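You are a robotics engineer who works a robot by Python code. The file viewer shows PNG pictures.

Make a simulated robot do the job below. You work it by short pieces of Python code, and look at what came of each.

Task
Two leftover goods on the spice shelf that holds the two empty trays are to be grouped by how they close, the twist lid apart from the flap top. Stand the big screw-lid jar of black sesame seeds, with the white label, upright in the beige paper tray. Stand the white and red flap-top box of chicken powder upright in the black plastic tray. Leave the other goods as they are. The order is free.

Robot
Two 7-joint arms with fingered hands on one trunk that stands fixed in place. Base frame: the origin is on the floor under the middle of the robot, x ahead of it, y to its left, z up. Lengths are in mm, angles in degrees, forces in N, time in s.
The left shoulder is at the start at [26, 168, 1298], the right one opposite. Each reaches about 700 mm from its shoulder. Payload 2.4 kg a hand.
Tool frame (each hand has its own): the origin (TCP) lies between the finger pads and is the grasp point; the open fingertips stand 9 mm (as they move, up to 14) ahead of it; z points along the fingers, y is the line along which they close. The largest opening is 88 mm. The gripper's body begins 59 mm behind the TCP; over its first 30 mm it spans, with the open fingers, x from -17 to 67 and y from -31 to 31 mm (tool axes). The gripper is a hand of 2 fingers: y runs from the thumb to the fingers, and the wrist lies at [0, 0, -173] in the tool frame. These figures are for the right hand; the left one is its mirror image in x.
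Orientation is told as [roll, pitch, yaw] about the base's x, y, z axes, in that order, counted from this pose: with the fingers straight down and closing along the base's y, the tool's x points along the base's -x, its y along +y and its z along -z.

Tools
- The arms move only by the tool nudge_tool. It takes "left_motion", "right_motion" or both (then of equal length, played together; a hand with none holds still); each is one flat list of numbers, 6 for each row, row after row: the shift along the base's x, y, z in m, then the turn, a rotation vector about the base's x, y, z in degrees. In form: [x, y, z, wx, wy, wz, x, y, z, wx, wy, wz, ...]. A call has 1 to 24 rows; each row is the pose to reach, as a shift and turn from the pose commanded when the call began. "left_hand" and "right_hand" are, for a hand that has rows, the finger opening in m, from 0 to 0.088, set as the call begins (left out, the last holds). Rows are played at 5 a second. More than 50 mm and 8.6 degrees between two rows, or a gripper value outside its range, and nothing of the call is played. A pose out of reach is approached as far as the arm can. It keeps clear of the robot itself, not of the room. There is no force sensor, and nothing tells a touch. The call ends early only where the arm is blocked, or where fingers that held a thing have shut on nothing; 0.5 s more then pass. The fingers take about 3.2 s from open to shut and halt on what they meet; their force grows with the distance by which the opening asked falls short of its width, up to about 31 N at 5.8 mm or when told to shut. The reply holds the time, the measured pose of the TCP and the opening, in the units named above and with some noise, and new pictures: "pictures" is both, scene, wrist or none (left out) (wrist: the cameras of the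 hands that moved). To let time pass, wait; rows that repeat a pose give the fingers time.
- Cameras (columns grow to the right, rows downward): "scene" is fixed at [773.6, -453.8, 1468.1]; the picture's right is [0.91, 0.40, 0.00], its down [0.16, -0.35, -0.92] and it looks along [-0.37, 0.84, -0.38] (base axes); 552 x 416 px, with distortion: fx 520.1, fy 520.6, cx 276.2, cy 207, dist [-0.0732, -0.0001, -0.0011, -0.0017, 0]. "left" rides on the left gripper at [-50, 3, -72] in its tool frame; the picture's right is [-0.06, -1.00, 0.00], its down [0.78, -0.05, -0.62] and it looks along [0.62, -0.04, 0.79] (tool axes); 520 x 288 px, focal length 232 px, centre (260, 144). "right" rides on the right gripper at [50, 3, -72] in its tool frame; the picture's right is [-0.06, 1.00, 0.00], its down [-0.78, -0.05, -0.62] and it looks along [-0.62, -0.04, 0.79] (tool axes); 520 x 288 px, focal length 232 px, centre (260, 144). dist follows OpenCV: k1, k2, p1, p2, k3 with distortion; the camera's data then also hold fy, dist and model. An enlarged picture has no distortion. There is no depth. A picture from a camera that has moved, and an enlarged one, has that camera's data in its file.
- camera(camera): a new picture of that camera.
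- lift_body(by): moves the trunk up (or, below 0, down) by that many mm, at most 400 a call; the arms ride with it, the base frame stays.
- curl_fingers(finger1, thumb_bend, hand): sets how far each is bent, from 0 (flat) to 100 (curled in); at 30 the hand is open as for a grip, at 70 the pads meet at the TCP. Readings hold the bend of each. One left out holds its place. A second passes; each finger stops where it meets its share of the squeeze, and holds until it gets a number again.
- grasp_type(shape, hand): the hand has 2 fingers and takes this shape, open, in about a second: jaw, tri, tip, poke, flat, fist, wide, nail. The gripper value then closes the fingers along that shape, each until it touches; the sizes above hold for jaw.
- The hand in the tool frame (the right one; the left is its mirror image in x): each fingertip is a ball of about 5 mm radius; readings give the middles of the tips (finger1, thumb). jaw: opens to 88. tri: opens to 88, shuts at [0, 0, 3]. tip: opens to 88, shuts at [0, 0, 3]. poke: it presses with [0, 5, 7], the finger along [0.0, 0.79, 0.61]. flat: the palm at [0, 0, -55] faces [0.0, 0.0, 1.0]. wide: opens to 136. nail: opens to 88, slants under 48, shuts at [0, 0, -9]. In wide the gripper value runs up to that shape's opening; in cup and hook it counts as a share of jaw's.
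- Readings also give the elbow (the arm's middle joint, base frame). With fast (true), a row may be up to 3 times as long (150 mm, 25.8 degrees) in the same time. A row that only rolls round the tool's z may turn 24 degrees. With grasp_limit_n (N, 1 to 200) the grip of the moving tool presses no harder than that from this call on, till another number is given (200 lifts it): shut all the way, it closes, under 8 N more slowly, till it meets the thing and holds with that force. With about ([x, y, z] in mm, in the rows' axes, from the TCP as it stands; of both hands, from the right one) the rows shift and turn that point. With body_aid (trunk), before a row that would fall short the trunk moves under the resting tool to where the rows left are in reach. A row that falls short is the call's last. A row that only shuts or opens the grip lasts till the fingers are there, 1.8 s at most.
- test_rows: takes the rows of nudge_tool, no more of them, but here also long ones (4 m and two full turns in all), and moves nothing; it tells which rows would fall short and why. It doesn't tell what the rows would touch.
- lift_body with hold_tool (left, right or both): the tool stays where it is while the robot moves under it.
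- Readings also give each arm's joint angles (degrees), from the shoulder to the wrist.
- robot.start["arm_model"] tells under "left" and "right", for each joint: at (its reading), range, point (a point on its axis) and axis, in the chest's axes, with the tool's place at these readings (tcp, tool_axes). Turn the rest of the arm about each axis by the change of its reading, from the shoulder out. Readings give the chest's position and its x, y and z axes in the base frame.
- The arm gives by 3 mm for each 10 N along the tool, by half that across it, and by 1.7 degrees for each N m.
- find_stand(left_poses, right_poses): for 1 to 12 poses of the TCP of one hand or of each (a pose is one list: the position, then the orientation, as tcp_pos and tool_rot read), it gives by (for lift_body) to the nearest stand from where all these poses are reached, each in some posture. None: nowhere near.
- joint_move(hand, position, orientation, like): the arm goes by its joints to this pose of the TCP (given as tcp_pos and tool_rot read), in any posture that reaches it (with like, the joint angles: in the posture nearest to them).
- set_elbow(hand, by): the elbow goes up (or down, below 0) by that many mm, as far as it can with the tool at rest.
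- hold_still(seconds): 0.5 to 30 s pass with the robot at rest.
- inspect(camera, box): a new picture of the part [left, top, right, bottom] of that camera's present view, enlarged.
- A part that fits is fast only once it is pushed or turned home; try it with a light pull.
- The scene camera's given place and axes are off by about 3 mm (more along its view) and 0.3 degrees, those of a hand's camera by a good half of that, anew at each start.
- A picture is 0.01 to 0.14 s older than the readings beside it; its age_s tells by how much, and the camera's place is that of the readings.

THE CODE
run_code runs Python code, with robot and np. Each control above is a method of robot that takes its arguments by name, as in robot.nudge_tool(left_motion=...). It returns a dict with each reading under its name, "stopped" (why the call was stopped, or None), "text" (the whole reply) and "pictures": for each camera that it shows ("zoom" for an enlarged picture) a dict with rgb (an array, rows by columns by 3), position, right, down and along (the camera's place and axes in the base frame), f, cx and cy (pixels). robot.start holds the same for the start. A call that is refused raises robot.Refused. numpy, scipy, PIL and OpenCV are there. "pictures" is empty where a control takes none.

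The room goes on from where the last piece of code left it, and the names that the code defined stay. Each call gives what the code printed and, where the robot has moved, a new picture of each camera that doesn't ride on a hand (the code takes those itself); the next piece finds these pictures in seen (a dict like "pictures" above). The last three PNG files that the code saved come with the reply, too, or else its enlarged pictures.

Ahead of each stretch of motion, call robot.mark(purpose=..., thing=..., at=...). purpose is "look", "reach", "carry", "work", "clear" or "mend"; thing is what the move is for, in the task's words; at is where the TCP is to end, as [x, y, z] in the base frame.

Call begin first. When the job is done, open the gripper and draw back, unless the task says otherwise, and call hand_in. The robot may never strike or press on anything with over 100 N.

Request:
begin()

```text
The code runs in /workdir/runs/start0.
clock: 0.0
left_tcp_pos: [296.6, 356.0, 1223.0]
left_tool_rot: [0.1, 0.0, 0.1]
left_grip_width: 88.0
left_shape: jaw
left_bend: [30.0, 30.0]
left_fingertips: [[-0.1, 48.3, 3.3], [-0.7, -50.2, 2.8]]
left_joint angles: [59.4, 82.6, -32.9, 111.0, 95.6, -114.9, 117.7]
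left_elbow: [78.7, 434.1, 1290.9]
right_tcp_pos: [357.4, 29.4, 1276.8]
right_tool_rot: [-0.1, 0.0, 0.0]
right_grip_width: 88.0
right_shape: jaw
right_bend: [30.0, 30.0]
right_fingertips: [[0.2, 48.9, 3.7], [-0.2, -50.1, 3.7]]
right_joint angles: [98.2, 10.0, -65.9, 88.7, 96.7, -115.2, -8.4]
right_elbow: [292.6, -188.2, 1341.2]
trunk travel left (down, up): [-527.0, 323.0]
chest position: [9.6, 2.5, 1298.3]
chest axes: [[0.9996, 0.0002, -0.0265], [-0.0002, 1.0, -0.0017], [0.0265, 0.0017, 0.9996]]
at 0 s; pictures: scene
```

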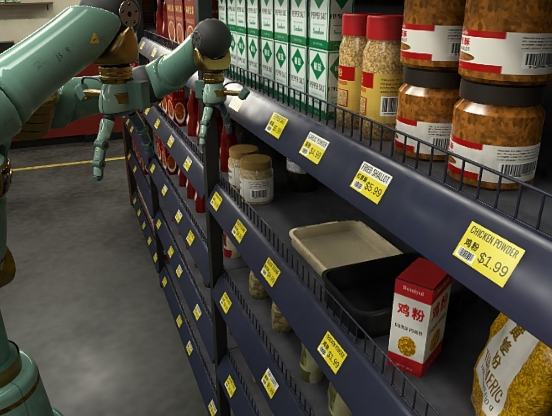

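```python
from PIL import Image
import json
print({k:v for k,v in robot.start.items() if k not in ('pictures','text')})
def sv(p,name,s=1):
    im=Image.fromarray(p['rgb'])
    if s!=1: im=im.resize((int(im.width*s),int(im.height*s)),Image.LANCZOS)
    im.save(name)
S=robot.camera(camera='scene')['pictures']['scene']
sv(S,'s.png',2)
L=robot.camera(camera='left')['pictures']['left'];sv(L,'l.png',2)
R=robot.camera(camera='right')['pictures']['right'];sv(R,'r.png',2)
for p in (S,L,R): print({k:v for k,v in p.items() if k!='rgb'})
```

```text
{'stopped': None, 'clock': 0.0, 'left_tcp_pos': [296.6, 356.0, 1223.0], 'left_tool_rot': [0.1, 0.0, 0.1], 'left_grip_width': 88.0, 'left_shape': 'jaw', 'left_bend': [30.0, 30.0], 'left_fingertips': [[-0.1, 48.3, 3.3], [-0.7, -50.2, 2.8]], 'left_joint angles': [59.4, 82.6, -32.9, 111.0, 95.6, -114.9, 117.7], 'left_elbow': [78.7, 434.1, 1290.9], 'right_tcp_pos': [357.4, 29.4, 1276.8], 'right_tool_rot': [-0.1, 0.0, 0.0], 'right_grip_width': 88.0, 'right_shape': 'jaw', 'right_bend': [30.0, 30.0], 'right_fingertips': [[0.2, 48.9, 3.7], [-0.2, -50.1, 3.7]], 'right_joint angles': [98.2, 10.0, -65.9, 88.7, 96.7, -115.2, -8.4], 'right_elbow': [292.6, -188.2, 1341.2], 'trunk travel left (down, up)': [-527.0, 323.0], 'chest position': [9.6, 2.5, 1298.3], 'chest axes': [[0.9996, 0.0002, -0.0265], [-0.0002, 1.0, -0.0017], [0.0265, 0.0017, 0.9996]], 'arm_model': {'left': {'at': [59.38, 82.61, -32.92, 111.04, 95.57, -114.95, 117.69], 'range': [[-66.0, 170.0], [-23.0, 147.0], [-147.0, 147.0], [2.0, 144.0], [-164.0, 164.0], [-115.0, 115.0], [-172.0, 172.0]], 'point': [[16.2, 101.6, 0.5], [16.2, 165.7, 0.6], [25.2, 246.1, -4.6], [70.6, 431.9, -4.2], [145.4, 422.9, 34.0], [279.6, 351.3, 109.2], [281.2, 351.5, 54.2]], 'axis': [[0.0, -1.0, -0.0017], [0.5069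, -0.0014, 0.862], [-0.1109, -0.9918, 0.0636], [0.4421, -0.1065, -0.8906], [-0.791, 0.4219, -0.4431], [-0.4639, -0.8858, -0.0154], [-0.0282, -0.0026, 0.9996]], 'slides': [False, False, False, False, False, False, False], 'tcp': [284.5, 351.8, -63.8], 'tool_axes': [[-0.9996, -0.0007, -0.0282], [-0.0008, 1.0, 0.0026], [0.0282, 0.0026, -0.9996]]}, 'right': {'at': [98.23, 10.05, -65.91, 88.71, 96.74, -115.24, -8.43], 'range': [[-66.0, 170.0], [-23.0, 147.0], [-147.0, 147.0], [2.0, 144.0], [-164.0, 164.0], [-115.0, 115.0], [-172.0, 172.0]], 'point': [[16.2, -105.9, 0.2], [16.2, -170.0, 0.0], [95.2, -184.1, 11.7], [282.3, -192.5, 50.6], [318.5, -126.5, 88.8], [338.8, 25.3, 162.0], [340.4, 25.4, 107.1]], 'axis': [[0.0, -1.0, -0.0017], [0.1461, 0.0017, -0.9893], [0.9741, -0.1747, 0.1435], [-0.2038, -0.4034, 0.8921], [0.1198, 0.8941, 0.4316], [0.9889, -0.1461, 0.0283], [0.0289, 0.0018, -0.9996]], 'slides': [False, False, False, False, False, False, False], 'tcp': [343.8, 25.6, -11.0], 'tool_axes': [[-0.9996, -0.0005, -0.0289], [-0.0005, 1.0, 0.0018], [0.0289, 0.0018, -0.9996]]}}}
{'position': array([ 773.6, -453.8, 1468.1]), 'right': array([0.9144, 0.4047, 0.    ]), 'down': array([ 0.1551, -0.3503, -0.9237]), 'along': array([-0.3739,  0.8447, -0.3831]), 'f': 520.1, 'cx': 276.2, 'cy': 207.0, 'fy': 520.6, 'dist': array([-0.0732, -0.0001, -0.0011, -0.0017,  0.    ]), 'model': 'radial', 'age_s': 0.123}
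{'position': array([ 346.4,  360.1, 1295.5]), 'right': array([ 6.36e-02, -9.98e-01,  3.00e-04]), 'down': array([-0.7832, -0.0497,  0.6198]), 'along': array([-0.6185, -0.0397, -0.7848]), 'f': 232.5, 'cx': 260.0, 'cy': 144.0, 'age_s': 0.049}
{'position': array([ 306.5,   33.1, 1347.6]), 'right': array([6.120e-02, 9.981e-01, 1.000e-04]), 'down': array([ 0.7847, -0.0482,  0.618 ]), 'along': array([ 0.6169, -0.0379, -0.7861]), 'f': 232.5, 'cx': 260.0, 'cy': 144.0, 'age_s': 0.035}
at 0 s; pictures: s.png, l.png, r.png
```

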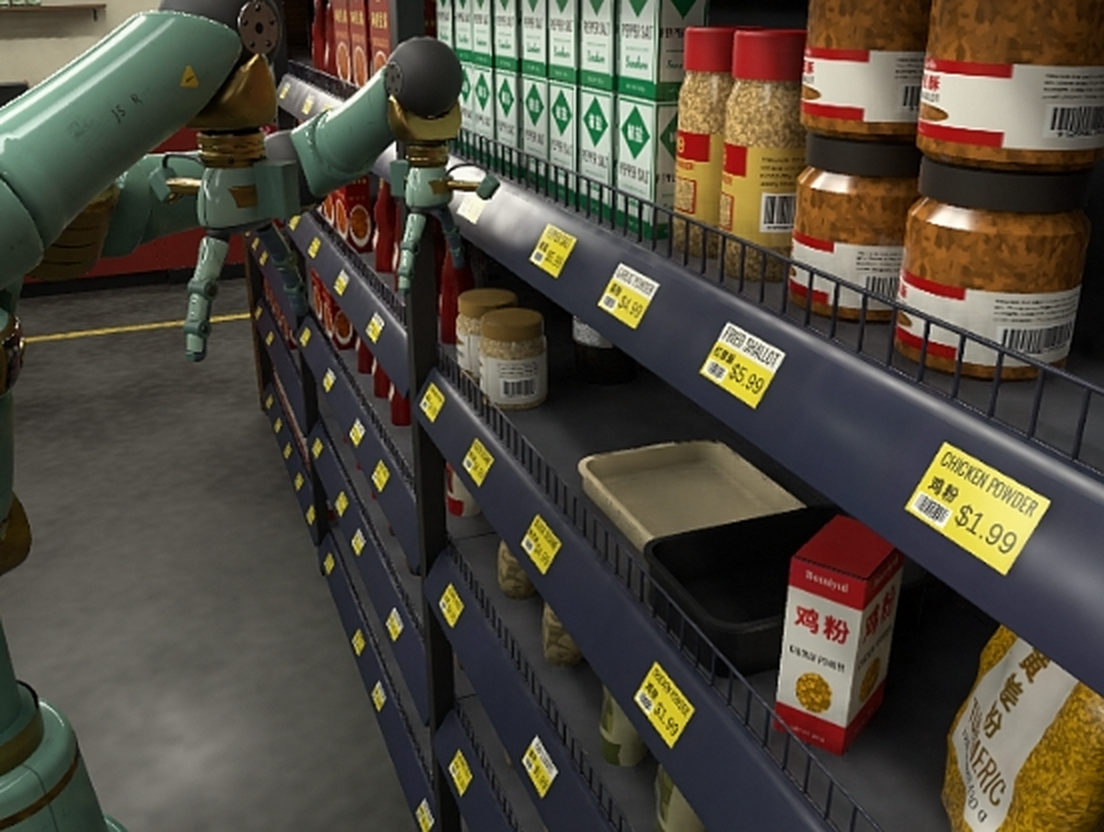

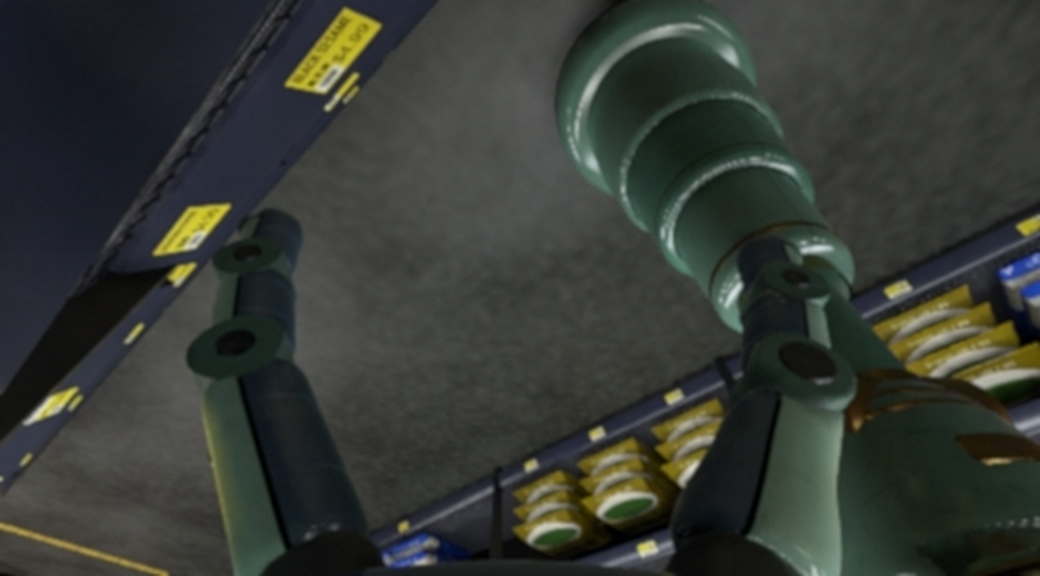

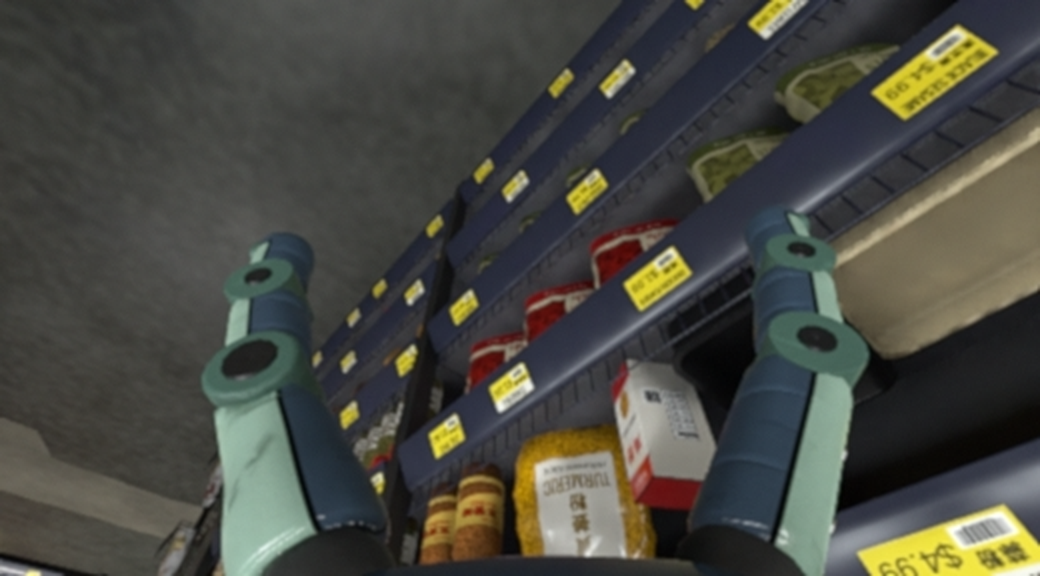

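```python
Z={}
for n,b in dict(a=[210,120,340,220],b=[280,205,420,345],c=[360,240,490,390]).items():
    r=robot.inspect(camera='scene',box=b);Z[n]=r['pictures']['zoom'];print({k:v for k,v in Z[n].items() if k!='rgb'},Z[n]['rgb'].shape)
    sv(Z[n],f'z{n}.png',1.5)
```

```text
{'position': array([ 773.6, -453.8, 1468.1]), 'right': array([0.9144, 0.4047, 0.    ]), 'down': array([ 0.1551, -0.3503, -0.9237]), 'along': array([-0.3739,  0.8447, -0.3831]), 'f': 2166.3, 'cx': 280.6, 'cy': 363.0, 'age_s': 0.123} (417, 552, 3)
{'position': array([ 773.6, -453.8, 1468.1]), 'right': array([0.9144, 0.4047, 0.    ]), 'down': array([ 0.1551, -0.3503, -0.9237]), 'along': array([-0.3739,  0.8447, -0.3831]), 'f': 1531.2, 'cx': 55.7, 'cy': 5.8, 'age_s': 0.123} (417, 552, 3)
{'position': array([ 773.6, -453.8, 1468.1]), 'right': array([0.9144, 0.4047, 0.    ]), 'down': array([ 0.1551, -0.3503, -0.9237]), 'along': array([-0.3739,  0.8447, -0.3831]), 'f': 1404.0, 'cx': -133.8, 'cy': -89.5, 'age_s': 0.123} (417, 552, 3)
at 0 s; pictures: za.png, zb.png, zc.png
```

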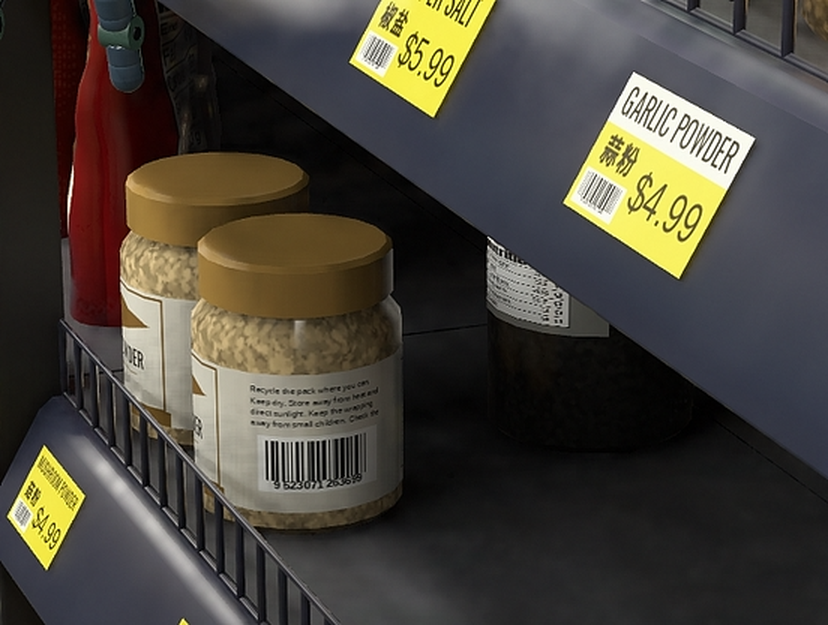

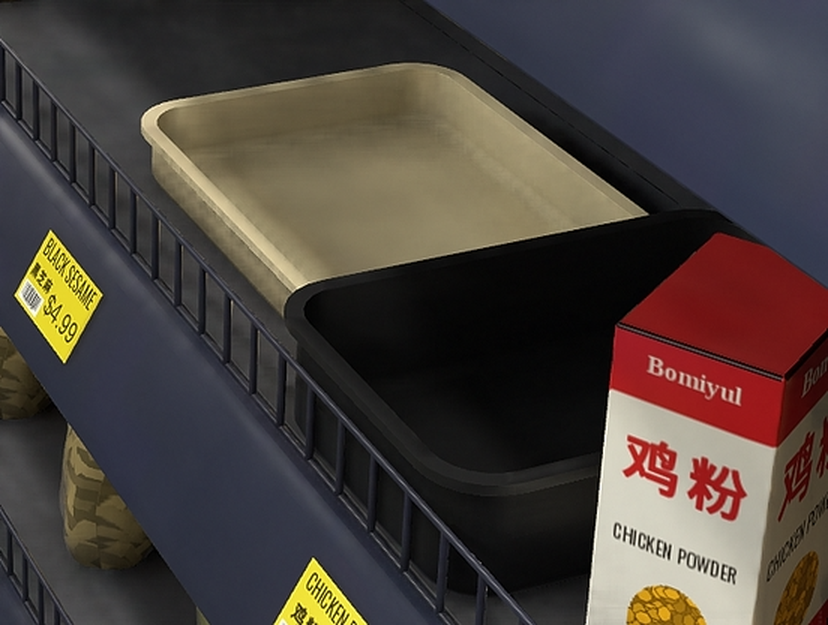

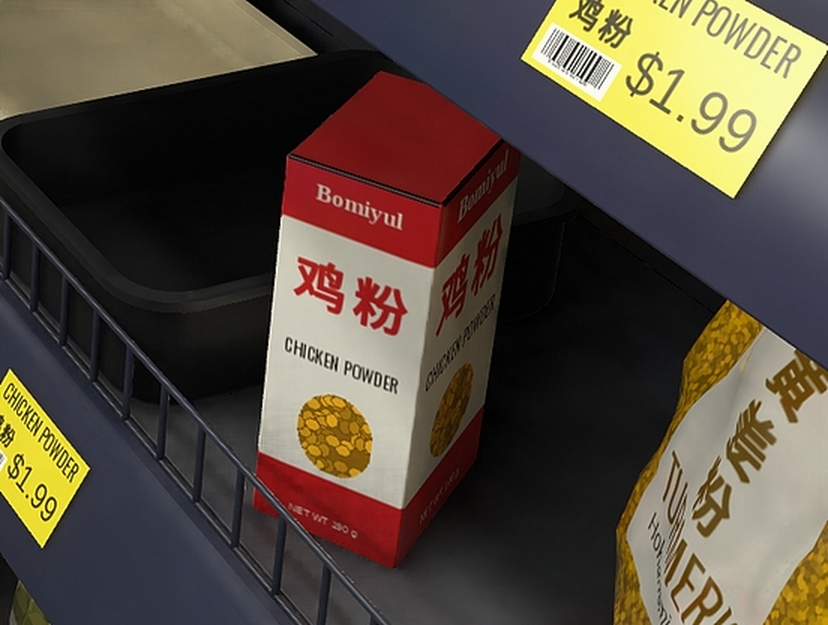

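```python
import cv2
def ray(p,u,v):
    if 'dist' in p:
        K=np.array([[p['f'],0,p['cx']],[0,p.get('fy',p['f']),p['cy']],[0,0,1]])
        x,y=cv2.undistortPoints(np.array([[[u,v]]],float),K,np.array(p['dist']))[0,0]
    else:
        x=(u-p['cx'])/p['f'];y=(v-p['cy'])/p['f']
    d=x*p['right']+y*p['down']+p['along']
    return np.array(p['position'],float),d/np.linalg.norm(d)
def proj(p,X):
    X=np.atleast_2d(np.array(X,float))-p['position']
    c=np.stack([X@p['right'],X@p['down'],X@p['along']],1)
    if 'dist' in p:
        K=np.array([[p['f'],0,p['cx']],[0,p.get('fy',p['f']),p['cy']],[0,0,1]])
        return cv2.projectPoints(c,np.zeros(3),np.zeros(3),K,np.array(p['dist']))[0][:,0]
    return np.stack([p['cx']+p['f']*c[:,0]/c[:,2],p['cy']+p['f']*c[:,1]/c[:,2]],1)
def tri(*rays):
    A=np.zeros((3,3));b=np.zeros(3)
    for o,d in rays:
        M=np.eye(3)-np.outer(d,d);A+=M;b+=M@o
    X=np.linalg.solve(A,b)
    return X,[round(float(np.linalg.norm(np.cross(X-o,d))),1) for o,d in rays]
def atz(r,z):
    o,d=r;return o+d*(z-o[2])/d[2]
np.set_printoptions(precision=1,suppress=True)
for n,b in dict(d=[280,100,400,190],e=[400,0,520,90],f=[270,165,400,263]).items():
    r=robot.inspect(camera='right',box=b);Z[n]=r['pictures']['zoom'];print({k:v for k,v in Z[n].items() if k!='rgb'},Z[n]['rgb'].shape)
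    sv(Z[n],f'z{n}.png',2)
```

```text
{'position': array([ 306.5,   33.1, 1347.6]), 'right': array([0.1, 1. , 0. ]), 'down': array([ 0.8, -0. ,  0.6]), 'along': array([ 0.6, -0. , -0.8]), 'f': 744.1, 'cx': 4.0, 'cy': 140.8, 'age_s': 0.035} (288, 520, 3)
{'position': array([ 306.5,   33.1, 1347.6]), 'right': array([0.1, 1. , 0. ]), 'down': array([ 0.8, -0. ,  0.6]), 'along': array([ 0.6, -0. , -0.8]), 'f': 744.1, 'cx': -312.0, 'cy': 460.8, 'age_s': 0.035} (288, 520, 3)
{'position': array([ 306.5,   33.1, 1347.6]), 'right': array([0.1, 1. , 0. ]), 'down': array([ 0.8, -0. ,  0.6]), 'along': array([ 0.6, -0. , -0.8]), 'f': 683.3, 'cx': 39.6, 'cy': -61.7, 'age_s': 0.035} (288, 520, 3)
at 0 s; pictures: zd.png, ze.png, zf.png
```

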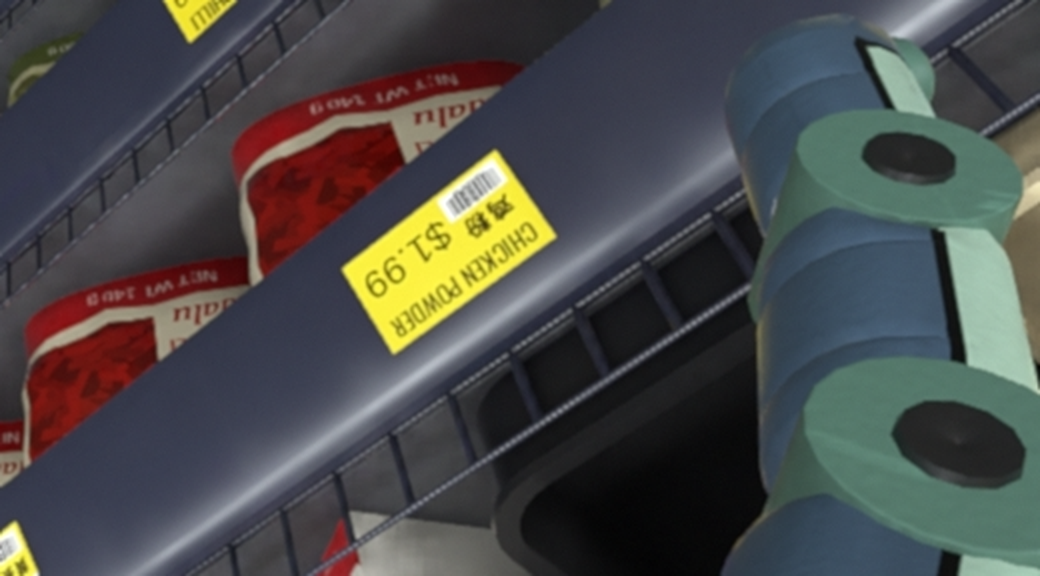

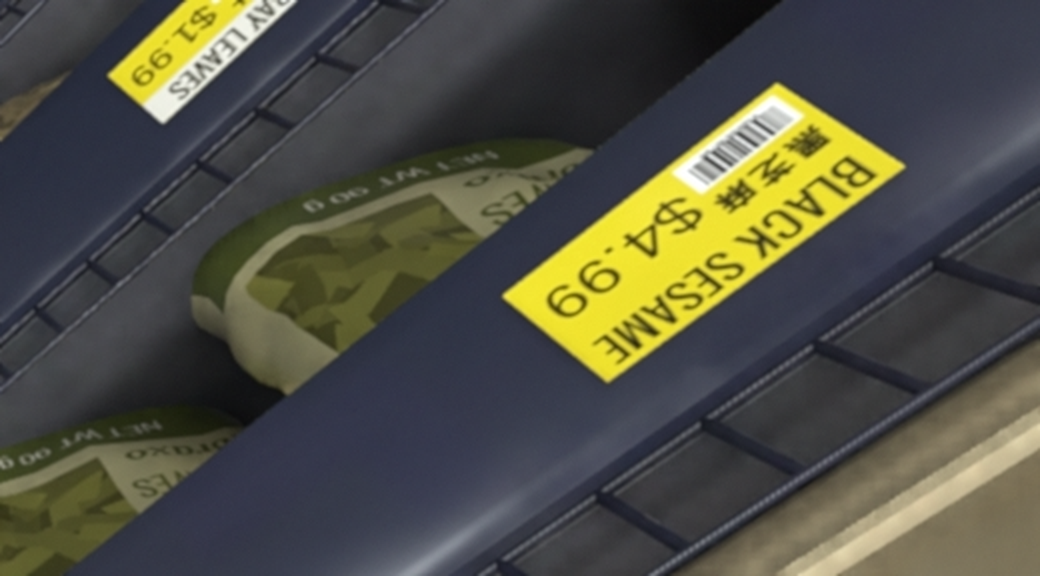

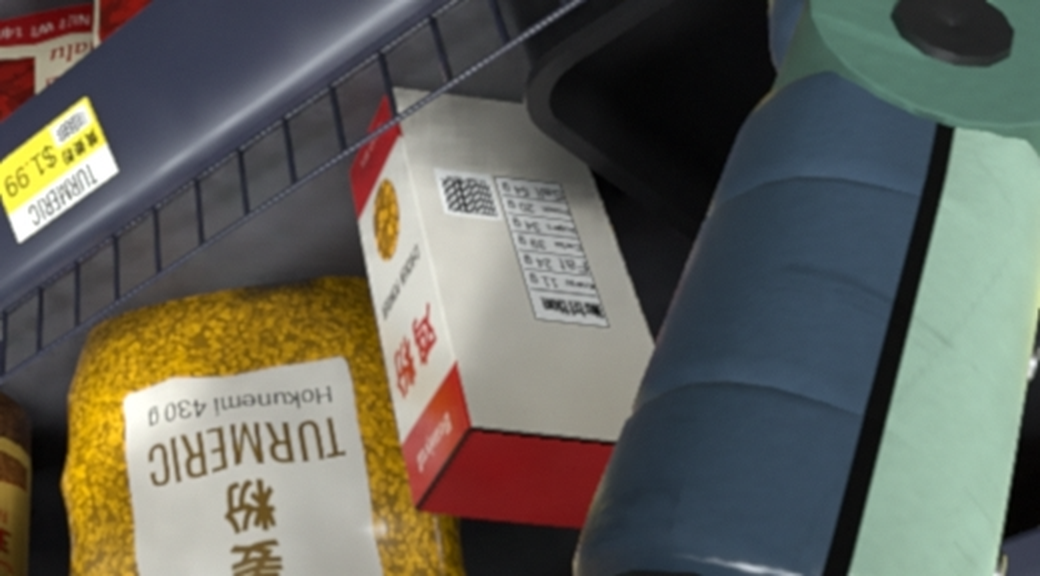

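```python
for n,b in dict(g=[240,235,330,305],h=[290,315,390,390],i=[280,110,410,210]).items():
    r=robot.inspect(camera='scene',box=b);Z[n]=r['pictures']['zoom']
    sv(Z[n],f'z{n}.png',2)
```

```text
at 0 s; pictures: zg.png, zh.png, zi.png
```

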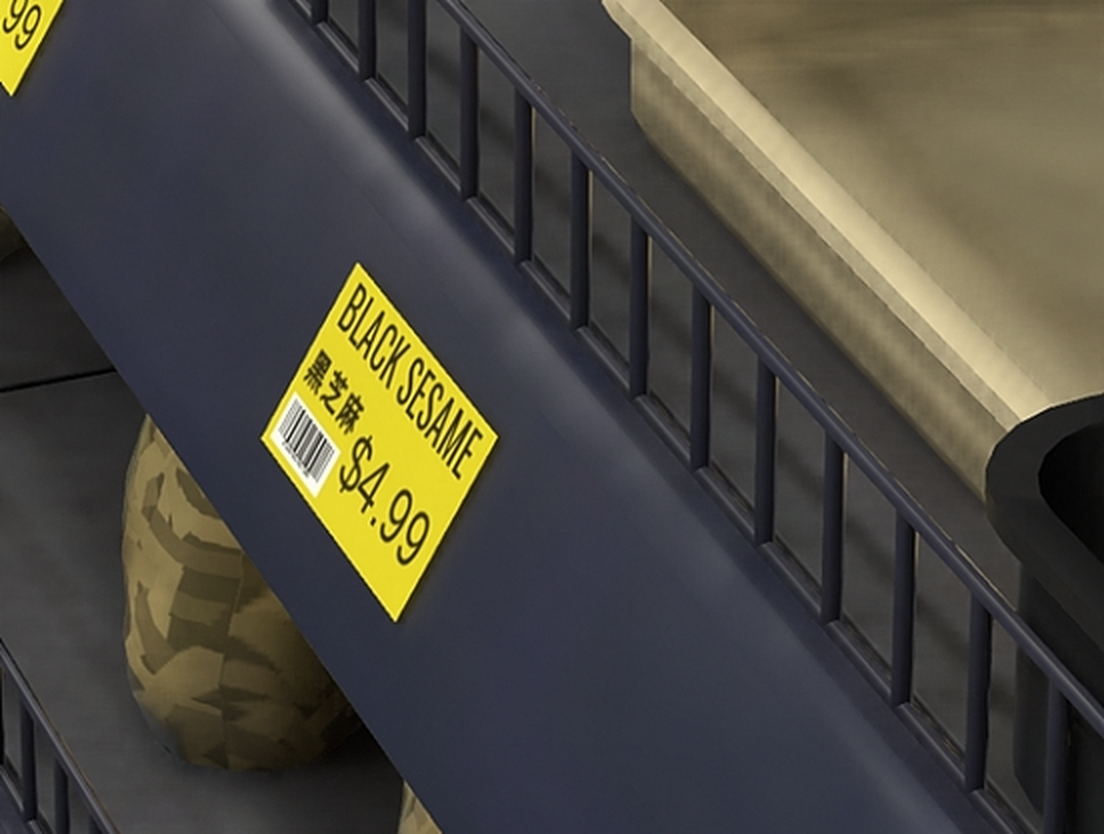

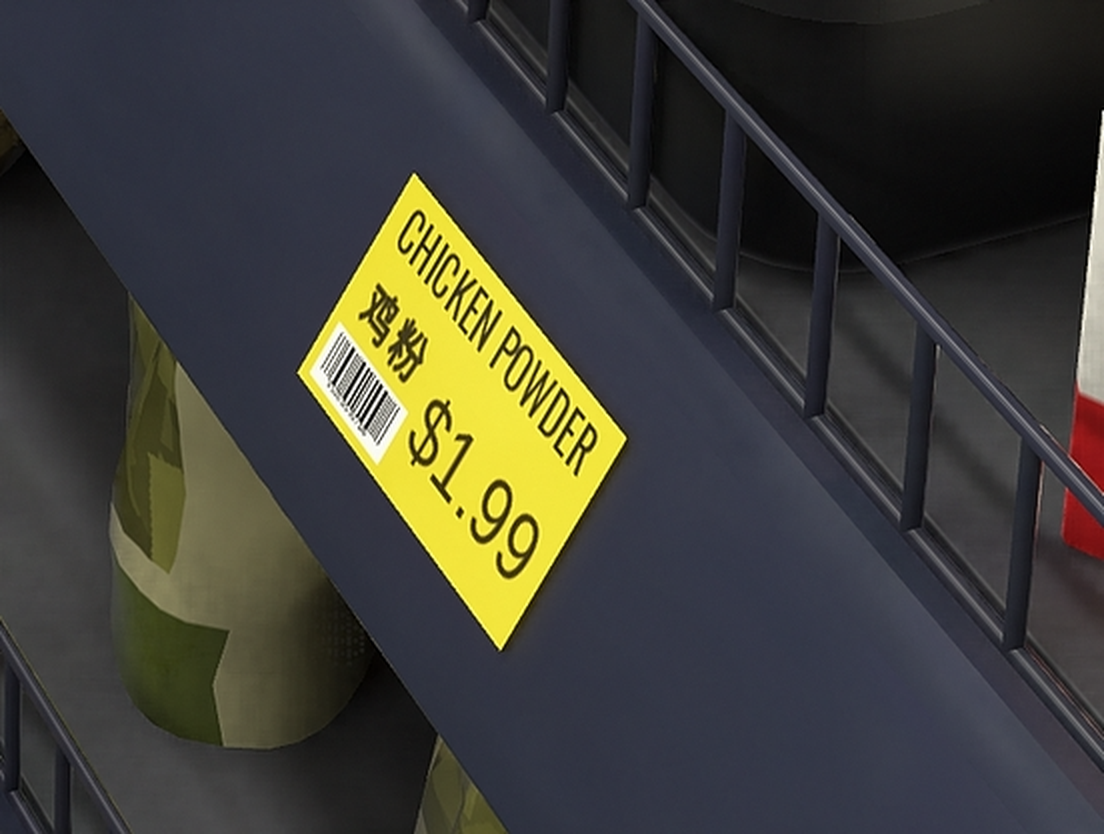

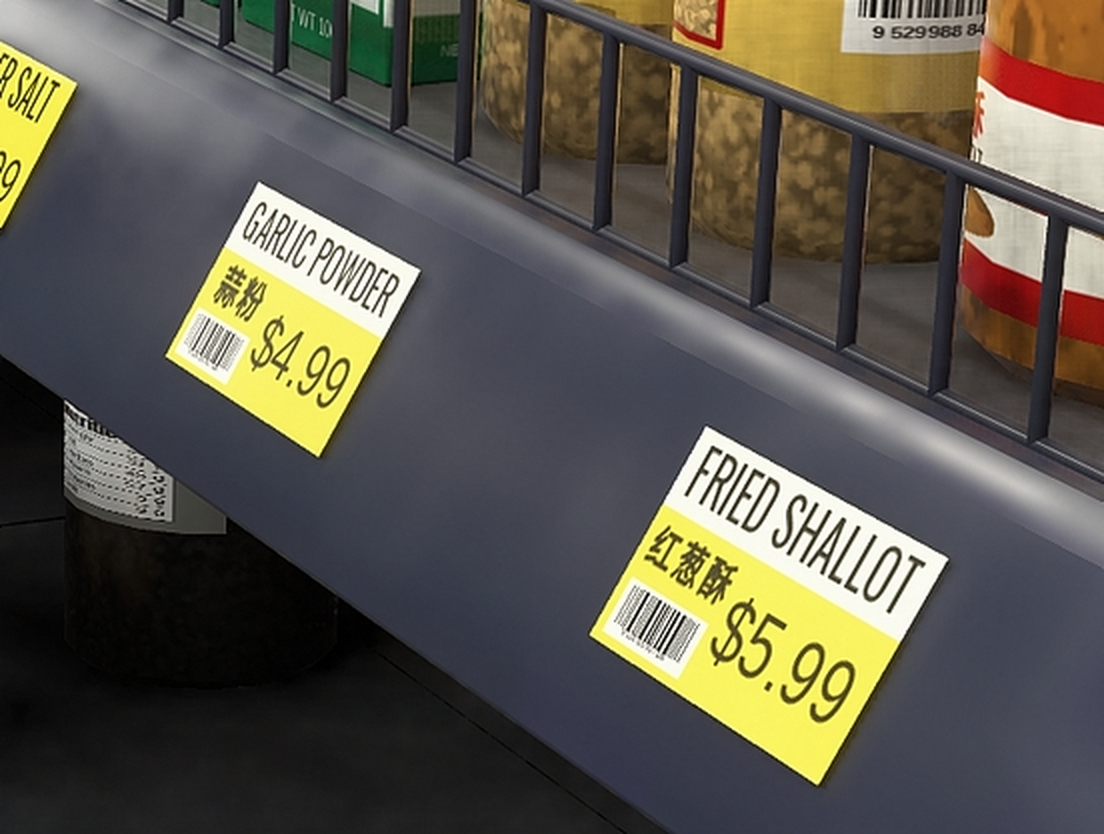

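```python
def zr(n,U,V,s=2): return ray(Z[n],U/s,V/s)
P={}
for nm,a,b in [('bsTL',('g',358,262),('e',907,166)),('bsTR',('g',498,436),('e',608,383)),('bsBR',('g',396,621),('e',502,296)),('bsBL',('g',261,439),('e',777,82)),
 ('cpTL',('h',414,173),('d',557,236)),('cpTR',('h',627,438),('d',394,355)),('cpBR',('h',501,651),('d',342,269)),('cpBL',('h',298,372),('d',496,149)),
 ('boxTFL',('c',288,155,1.5),('f',471,428)),('boxTFR',('c',441,206,1.5),('f',417,509)),('boxBFL',('c',252,507,1.5),('f',391,88))]:
    X,e=tri(zr(*a),zr(*b));P[nm]=X;print(nm,X,e)
d=(P['bsTL']+P['bsBL']-P['cpTR']-P['cpBR']);print(d/np.linalg.norm(d)*1000,np.degrees(np.arctan2(d[1],d[0])))
for n,b in dict(j=[400,205,520,288],k=[400,40,520,200]).items():
    r=robot.inspect(camera='right',box=b);Z[n]=r['pictures']['zoom']
    sv(Z[n],f'z{n}.png',2)
r=robot.inspect(camera='left',box=[0,0,230,150]);Z['l']=r['pictures']['zoom'];sv(Z['l'],'zl.png',2)
```

```text
bsTL [397.4 361.  991. ] [0.6, 0.6]
bsTR [441.5 316.9 991.4] [0.4, 0.4]
bsBR [429.3 305.  961.6] [0.3, 0.3]
bsBL [385.2 348.9 961.2] [0.5, 0.5]
cpTL [579.5 180.2 990.3] [0.1, 0.1]
cpTR [623.6 136.3 990.6] [0.1, 0.1]
cpBR [611.5 124.3 960.8] [0.0, 0.0]
cpBL [567.4 168.2 960.7] [0.0, 0.0]
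boxTFL [ 682.2  123.8 1136.4] [0.8, 0.8]
boxTFR [ 729.6  112.8 1136. ] [1.0, 1.0]
boxBFL [ 682.4  124.2 1002.6] [0.0, 0.0]
[-709.6  704.6    1.3] 135.204311152146
at 0 s; pictures: zj.png, zk.png, zl.png
```

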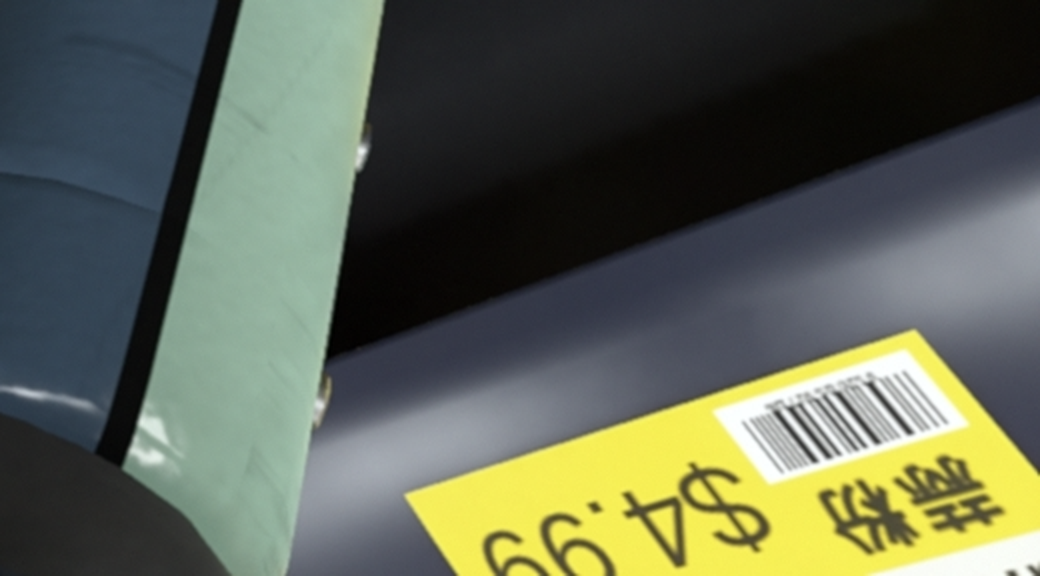

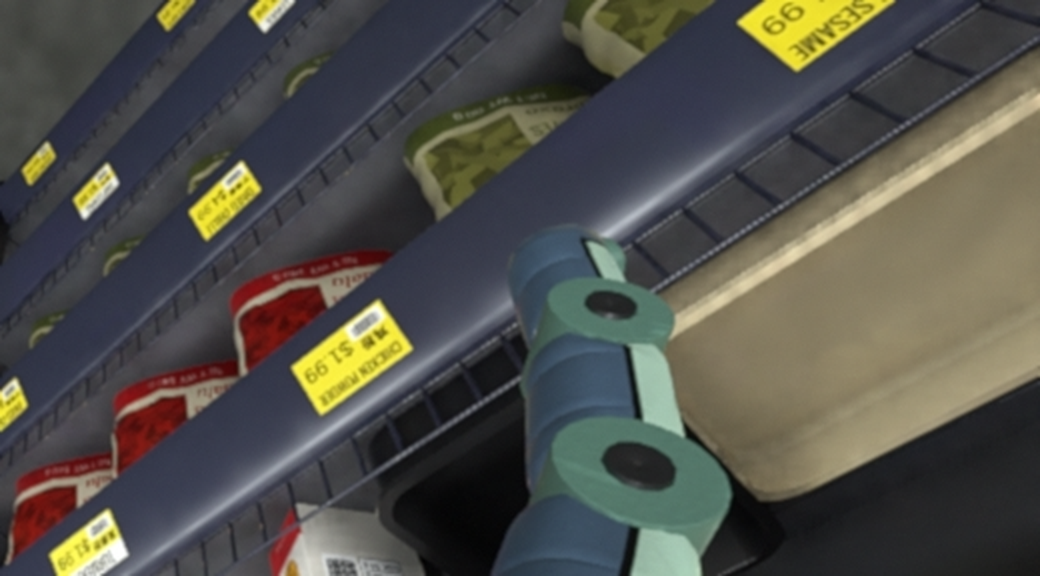

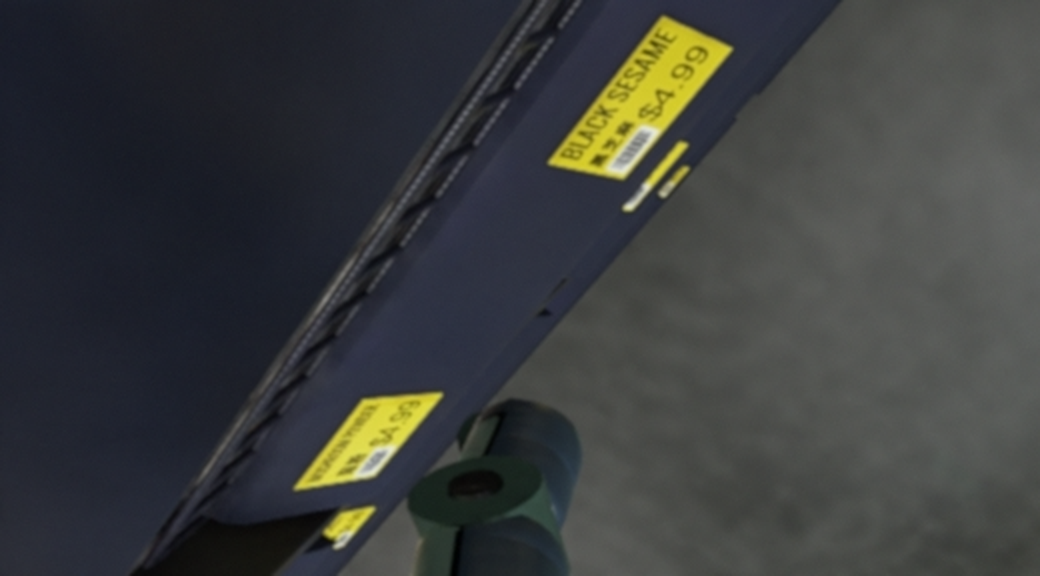

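```python
th=np.radians(45.2)
Rs=np.array([[np.cos(th),-np.sin(th),0],[np.sin(th),np.cos(th),0],[0,0,1]]) # shelf->base
toS=lambda X:np.array(X,float)@Rs
toB=lambda X:np.array(X,float)@Rs.T
for k in P: print(k,toS(P[k]))
def line2(*rays):
    A=np.zeros((2,2));b=np.zeros(2)
    for o,d in rays:
        o=toS(o)[[0,2]];d=toS(d)[[0,2]];d/=np.linalg.norm(d)
        M=np.eye(2)-np.outer(d,d);A+=M;b+=M@o
    return np.linalg.solve(A,b)
def atd(r,dd):
    o,d=toS(r[0]),toS(r[1]);return o+d*(dd-o[0])/d[0]
print('cams',toS(S['position']),toS(L['position']),toS(R['position']))
print('garlic BL',[ (toS(x),e) for x,e in [tri(zr('i',166,355),zr('j',915,329))]])
print('garlic BR',[ (toS(x),e) for x,e in [tri(zr('i',320,458),zr('j',404,495))]])
print('upper strip low edge',line2(zr('i',400,637),zr('j',700,223)))
print('rail top',line2(zr('h',830,212),zr('d',607,377)),line2(zr('g',770,356),zr('e',803,475)))
print('rail bottom',line2(zr('h',815,415),zr('d',578,307)),line2(zr('g',765,542),zr('e',706,422)))
print('lower strip low edge',line2(zr('h',300,530),zr('d',300,252)),line2(zr('g',200,490),zr('e',400,308)))
zs=1002.5
print('box bottom', [toS(atz(zr('c',*p,1.5),zs)) for p in [(252,507),(396,568),(474,470)]])
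print('box top', [toS(atz(zr('c',*p,1.5),1136.2)) for p in [(288,155),(441,206),(381,71),(505,140)]])
print('jar base',[toS(atz(zr('a',*p,1.5),zs)) for p in [(490,415),(510,438),(550,449),(600,452),(650,445),(690,425)]])
print('mush base',[toS(atz(zr('a',*p,1.5),zs)) for p in [(260,530),(300,533),(350,527),(390,511),(402,495)]])
print('back line',[toS(atz(zr('a',*p,1.5),zs)) for p in [(720,415),(820,493),(405,334),(485,325)]])
print('shoulders',toS([26,168,1298]),toS([26,-168,1298]),'tcps',toS(robot.start['left_tcp_pos']),toS(robot.start['right_tcp_pos']))
def gam(p,name,s=2,g=0.5):
    a=(255*(p['rgb']/255.)**g).astype(np.uint8);sv({'rgb':a},name,s)
r=robot.inspect(camera='scene',box=[260,140,352,209]);Z['m']=r['pictures']['zoom'];gam(Z['m'],'zm.png')
gam(Z['b'],'zb.png');gam(Z['k'],'zk.png')
```

```text
bsTL [536.2 -27.6 991. ]
bsTR [536.  -90.  991.4]
bsBR [518.9 -89.7 961.6]
bsBL [519.  -27.4 961.2]
cpTL [ 536.2 -284.2  990.3]
cpTR [ 536.2 -346.5  990.6]
cpBR [ 519.1 -346.4  960.8]
cpBL [ 519.1 -284.1  960.7]
boxTFL [ 568.6 -396.8 1136.4]
boxTFR [ 594.2 -438.2 1136. ]
boxBFL [ 569.  -396.7 1002.6]
cams [ 223.1 -868.7 1468.1] [ 499.6    7.9 1295.5] [ 239.5 -194.2 1347.6]
garlic BL [(array([ 517.7, -204.3, 1251.9]), [1.0, 1.0])]
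garlic BR [(array([ 518. , -266. , 1251.6]), [0.9, 0.9])]
upper strip low edge [ 518.7 1231.7]
rail top [ 556.2 1029.5] [ 551.  1036.4]
rail bottom [ 553.3 1002.1] [ 550.4 1006.3]
lower strip low edge [510.3 950.8] [504.7 959.2]
box bottom [array([ 569.1, -396.6, 1002.5]), array([ 595.9, -438.6, 1002.5]), array([ 650.1, -407.8, 1002.5])]
box top [array([ 570. , -395.5, 1136.2]), array([ 595.5, -437.2, 1136.2]), array([ 629.7, -359.9, 1136.2]), array([ 638.4, -412.3, 1136.2])]
jar base [array([ 708.8,  297. , 1002.5]), array([ 706.1,  269.1, 1002.5]), array([ 716.2,  251.7, 1002.5]), array([ 733.6,  241.3, 1002.5]), array([ 755.7,  241.2, 1002.5]), array([ 780.8,  256.2, 1002.5])]
mush base [array([ 579.9,  212.6, 1002.5]), array([ 593. ,  204.3, 1002.5]), array([ 612.6,  203. , 1002.5]), array([ 632.5,  212.7, 1002.5]), array([ 642.8,  226.5, 1002.5])]
back line [array([ 797.5,  262.4, 1002.5]), array([ 794.9,  169.4, 1002.5]), array([ 713.4,  406.6, 1002.5]), array([ 751.1,  405.2, 1002.5])]
shoulders [ 137.5   99.9 1298. ] [-100.9 -136.8 1298. ] tcps [ 461.6   40.4 1223. ] [ 272.7 -232.9 1276.8]
at 0 s; pictures: zm.png, zb.png, zk.png
```

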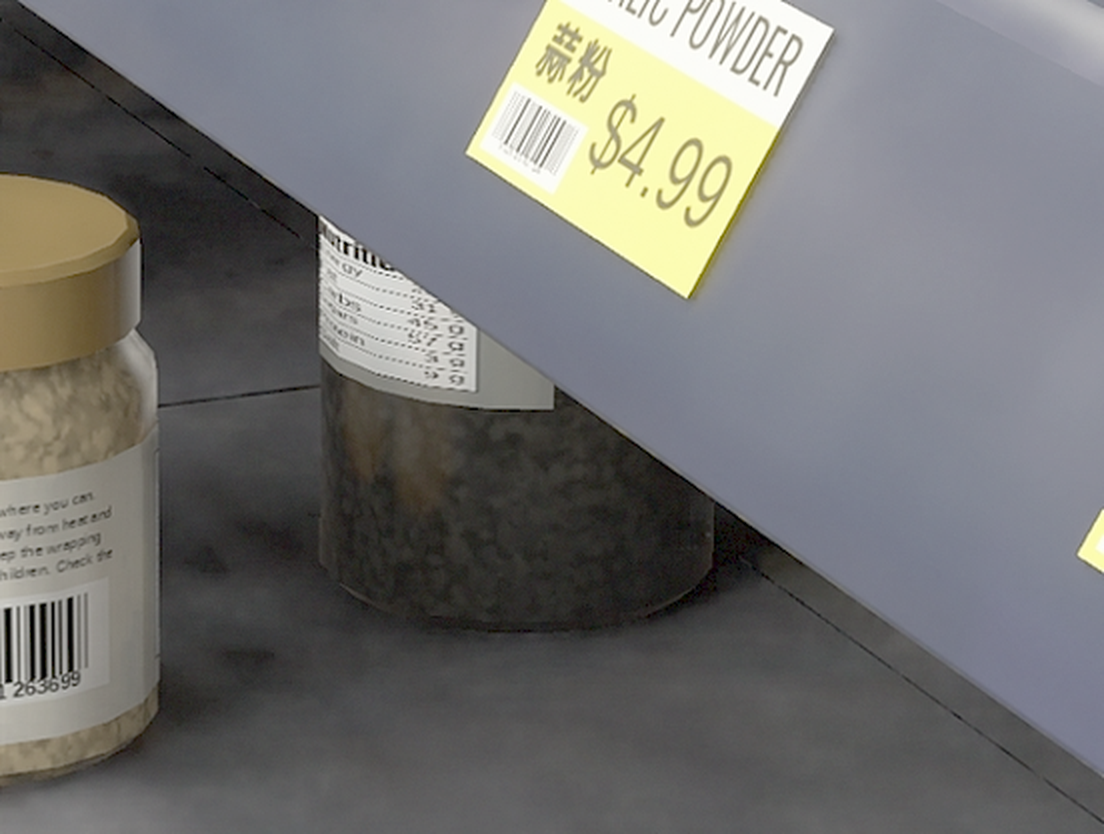

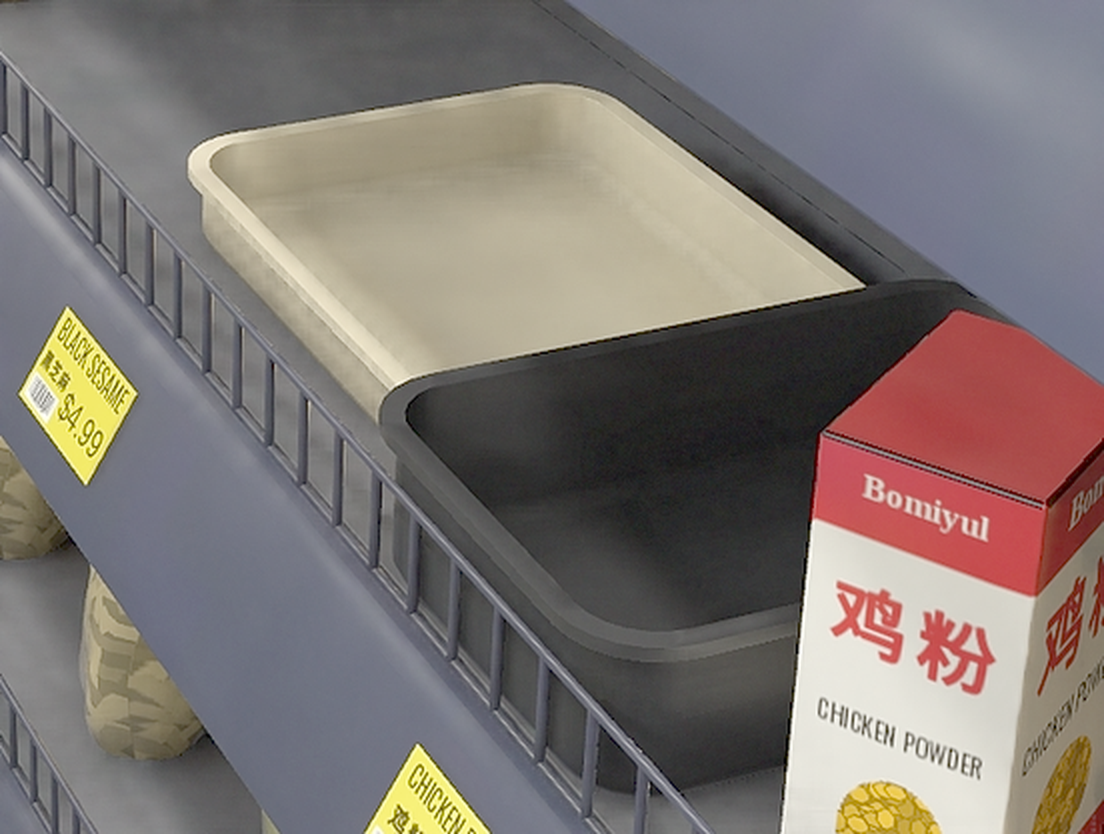

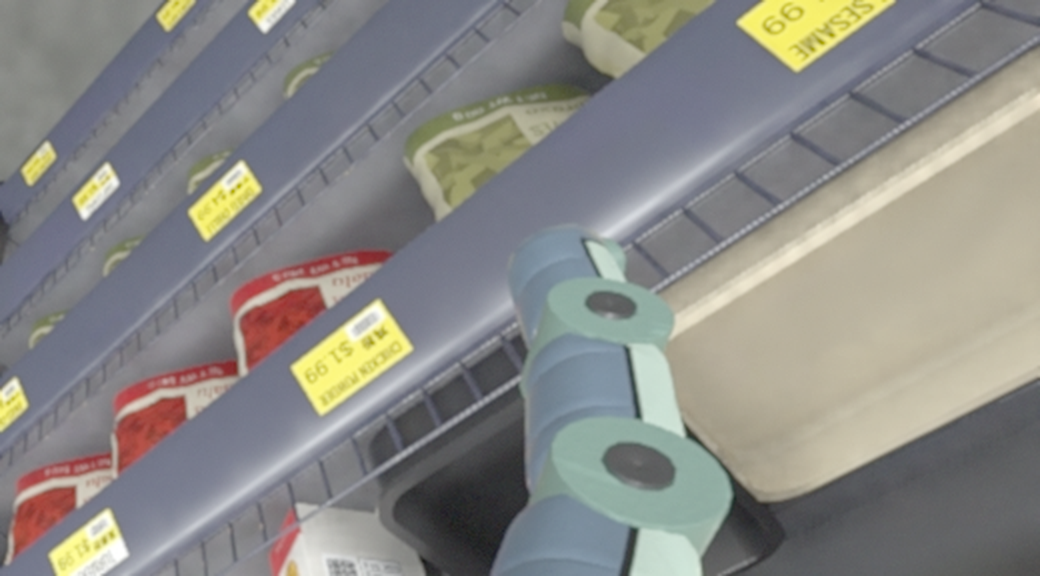

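```python
from scipy.spatial.transform import Rotation as Rot
from scipy.optimize import least_squares
def cyl(n,lefts,rights,base,z,s=2):
    def f(p):
        r=[]
        for q in lefts+rights:
            o,d=[toS(x) for x in zr(n,*q,s)];d2=d[:2]/np.linalg.norm(d[:2]);v=p[:2]-o[:2]
            r.append(abs(d2[0]*v[1]-d2[1]*v[0])-p[2])
        for q in base: r.append(0.3*(np.linalg.norm(toS(atz(zr(n,*q,s),z))[:2]-p[:2])-(p[2]-1)))
        return r
    x0=toS(atz(zr(n,*base[len(base)//2],s),z));x0=[x0[0]+15,x0[1]+35,40]
    o=least_squares(f,x0);return o.x,o.fun
print('jar',cyl('m',[(319,300),(319,540)],[(714,520)],[(345,590),(400,617),(510,631),(600,625),(680,597)],1003))
print('mush1',cyl('a',[(191,330),(194,450)],[(403,340),(403,480)],[(260,530),(300,533),(350,527),(390,511)],1003,1.5))
print('mush1 top',[atd(zr('a',295,237,1.5),dd) for dd in (605,608)])
for z in(1105,1110): print('mush2 top',toS(atz(zr('a',218,174,1.5),z)))
for z in (1025,1030,1035):
    print('beige',z,[toS(atz(zr('b',*p),z))[:2] for p in [(300,290),(380,106),(750,192)]],[toS(atz(zr('k',*p),z))[:2] for p in [(850,208),(900,445),(715,448)]])
for z in (1045,1050,1055,1060):
    print('black',z,[toS(atz(zr('b',*p),z))[:2] for p in [(480,545),(650,328),(740,640),(972,292)]],[toS(atz(zr('k',*p),z))[:2] for p in [(450,447),(750,497),(400,548),(750,570)]])
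def toolR(yawS,pitchdown=0,roll=0):
    # fingers horizontal, camera up; yaw in shelf frame
    return Rot.from_euler('z',yawS+45.2,degrees=True)*Rot.from_euler('y',-90+pitchdown,degrees=True)*Rot.from_euler('z',-roll,degrees=True)
import warnings;warnings.filterwarnings('ignore')
def pose(Xs,yaw,pd=0): return [float(x) for x in list(toB(Xs))+[0,-90+pd,yaw+45.2]]
for nm,ps in dict(jar=[pose([745,285,1130],20,0)],jar2=[pose([745,285,1100],55,0)],jar3=[pose([745,285,1100],40,10)],box=[pose([612,-399,1105],-59,5)],tray=[pose([650,-60,1120],0,5)],btray=[pose([650,-270,1110],-45,5)]).items():
    print(nm,robot.find_stand(left_poses=ps)['text'])
print(robot.find_stand(right_poses=[pose([612,-399,1105],31,5)])['text'])
```

```text
jar (array([745.4, 279. ,  42.4]), array([ 0.2, -0.2,  0.1, -0.2,  0.2,  0.1, -0. , -0.3]))
mush1 (array([605.5, 240.5,  40.2]), array([-0.1,  0.1,  0.1, -0.1, -0.1,  0.1, -0. ,  0. ]))
mush1 top [array([ 605. ,  239.6, 1107.3]), array([ 608. ,  248.3, 1104.5])]
mush2 top [ 606.9  339.  1105. ]
mush2 top [ 601.6  322.4 1110. ]
beige 1025 [array([ 584.2, -104.4]), array([668.1,  11.6]), array([751.7, -95.3])] [array([ 585.3, -108.6]), array([ 752.1, -144.4]), array([ 681.2, -209.5])]
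beige 1030 [array([ 580.1, -113. ]), array([663.1,   1.6]), array([ 745.7, -104. ])] [array([ 579.9, -109.9]), array([ 744.1, -145.1]), array([ 674.3, -209.2])]
beige 1035 [array([ 576. , -121.6]), array([658. ,  -8.3]), array([ 739.8, -112.7])] [array([ 574.6, -111.2]), array([ 736.2, -145.9]), array([ 667.5, -209. ])]
black 1045 [array([ 552.7, -281.8]), array([ 652.2, -197. ]), array([ 591.4, -342.2]), array([ 752.3, -212.2])] [array([ 554.8, -294.5]), array([ 702.2, -212.3]), array([ 598.7, -356.8]), array([ 762.5, -238.1])]
black 1050 [array([ 548.8, -288.7]), array([ 647.2, -204.9]), array([ 587.1, -348.4]), array([ 746., -220.])] [array([ 549.6, -292.9]), array([ 694.6, -212. ]), array([ 592.8, -354.1]), array([ 753.8, -237.4])]
black 1055 [array([ 544.9, -295.7]), array([ 642.1, -212.9]), array([ 582.7, -354.6]), array([ 739.8, -227.7])] [array([ 544.4, -291.2]), array([ 686.9, -211.7]), array([ 586.9, -351.4]), array([ 745.2, -236.7])]
black 1060 [array([ 541. , -302.6]), array([ 637. , -220.8]), array([ 578.4, -360.8]), array([ 733.5, -235.5])] [array([ 539.2, -289.5]), array([ 679.3, -211.4]), array([ 580.9, -348.7]), array([ 736.5, -235.9])]
jar by: -200.0
jar2 by: None
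jar3 by: -200.0
box by: None
tray by: 0.0
btray by: -200.0
by: None
at 0 s; pictures: scene
```

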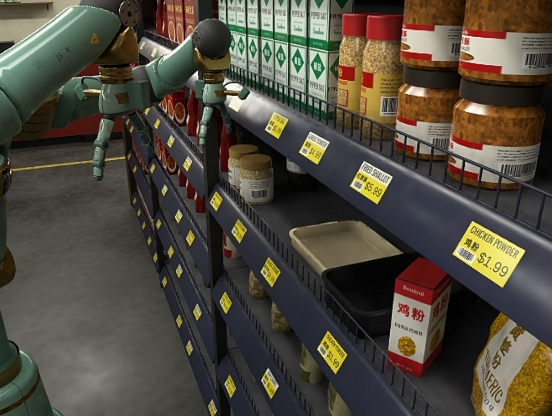

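```python
import time
t=time.time()
bc=np.array([612,-399,1105.])
for hand in ('left','right'):
  for yaw in ((-59,-50,-40) if hand=='left' else (-20,0,31)):
    out=[]
    for back in (0,10,20,30):
      for pd in (0,15):
        X=bc-back*np.array([np.cos(np.radians(yaw)),np.sin(np.radians(yaw)),0])
        out.append((back,pd,robot.find_stand(**{hand+'_poses':[pose(X,yaw,pd)]})['by']))
    print(hand,yaw,out)
print(time.time()-t)
am=robot.start['arm_model']['left']
pts=np.array(am['point']);print([np.linalg.norm(pts[i+1]-pts[i]) for i in range(6)],np.linalg.norm(pts[3]-pts[1]),np.linalg.norm(pts[5]-pts[3]))
```

```text
left -59 [(0, 0, None), (0, 15, None), (10, 0, -200.0), (10, 15, None), (20, 0, -200.0), (20, 15, -200.0), (30, 0, -200.0), (30, 15, -200.0)]
left -50 [(0, 0, -300.0), (0, 15, None), (10, 0, -200.0), (10, 15, -200.0), (20, 0, -200.0), (20, 15, -200.0), (30, 0, -200.0), (30, 15, -200.0)]
left -40 [(0, 0, -300.0), (0, 15, None), (10, 0, -200.0), (10, 15, None), (20, 0, -200.0), (20, 15, -200.0), (30, 0, -200.0), (30, 15, -200.0)]
right -20 [(0, 0, None), (0, 15, None), (10, 0, None), (10, 15, None), (20, 0, None), (20, 15, None), (30, 0, None), (30, 15, None)]
right 0 [(0, 0, None), (0, 15, None), (10, 0, None), (10, 15, None), (20, 0, None), (20, 15, None), (30, 0, None), (30, 15, None)]
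right 31 [(0, 0, None), (0, 15, None), (10, 0, None), (10, 15, None), (20, 0, None), (20, 15, None), (30, 0, None), (30, 15, None)]
11.028885126113892
[np.float64(64.10007800307267), np.float64(81.06910632293908), np.float64(191.26672475890834), np.float64(84.47058659675568), np.float64(169.67981612436995), np.float64(55.0236312869298)] 271.74407077248253 251.07154358867515
at 0 s; pictures: scene
```

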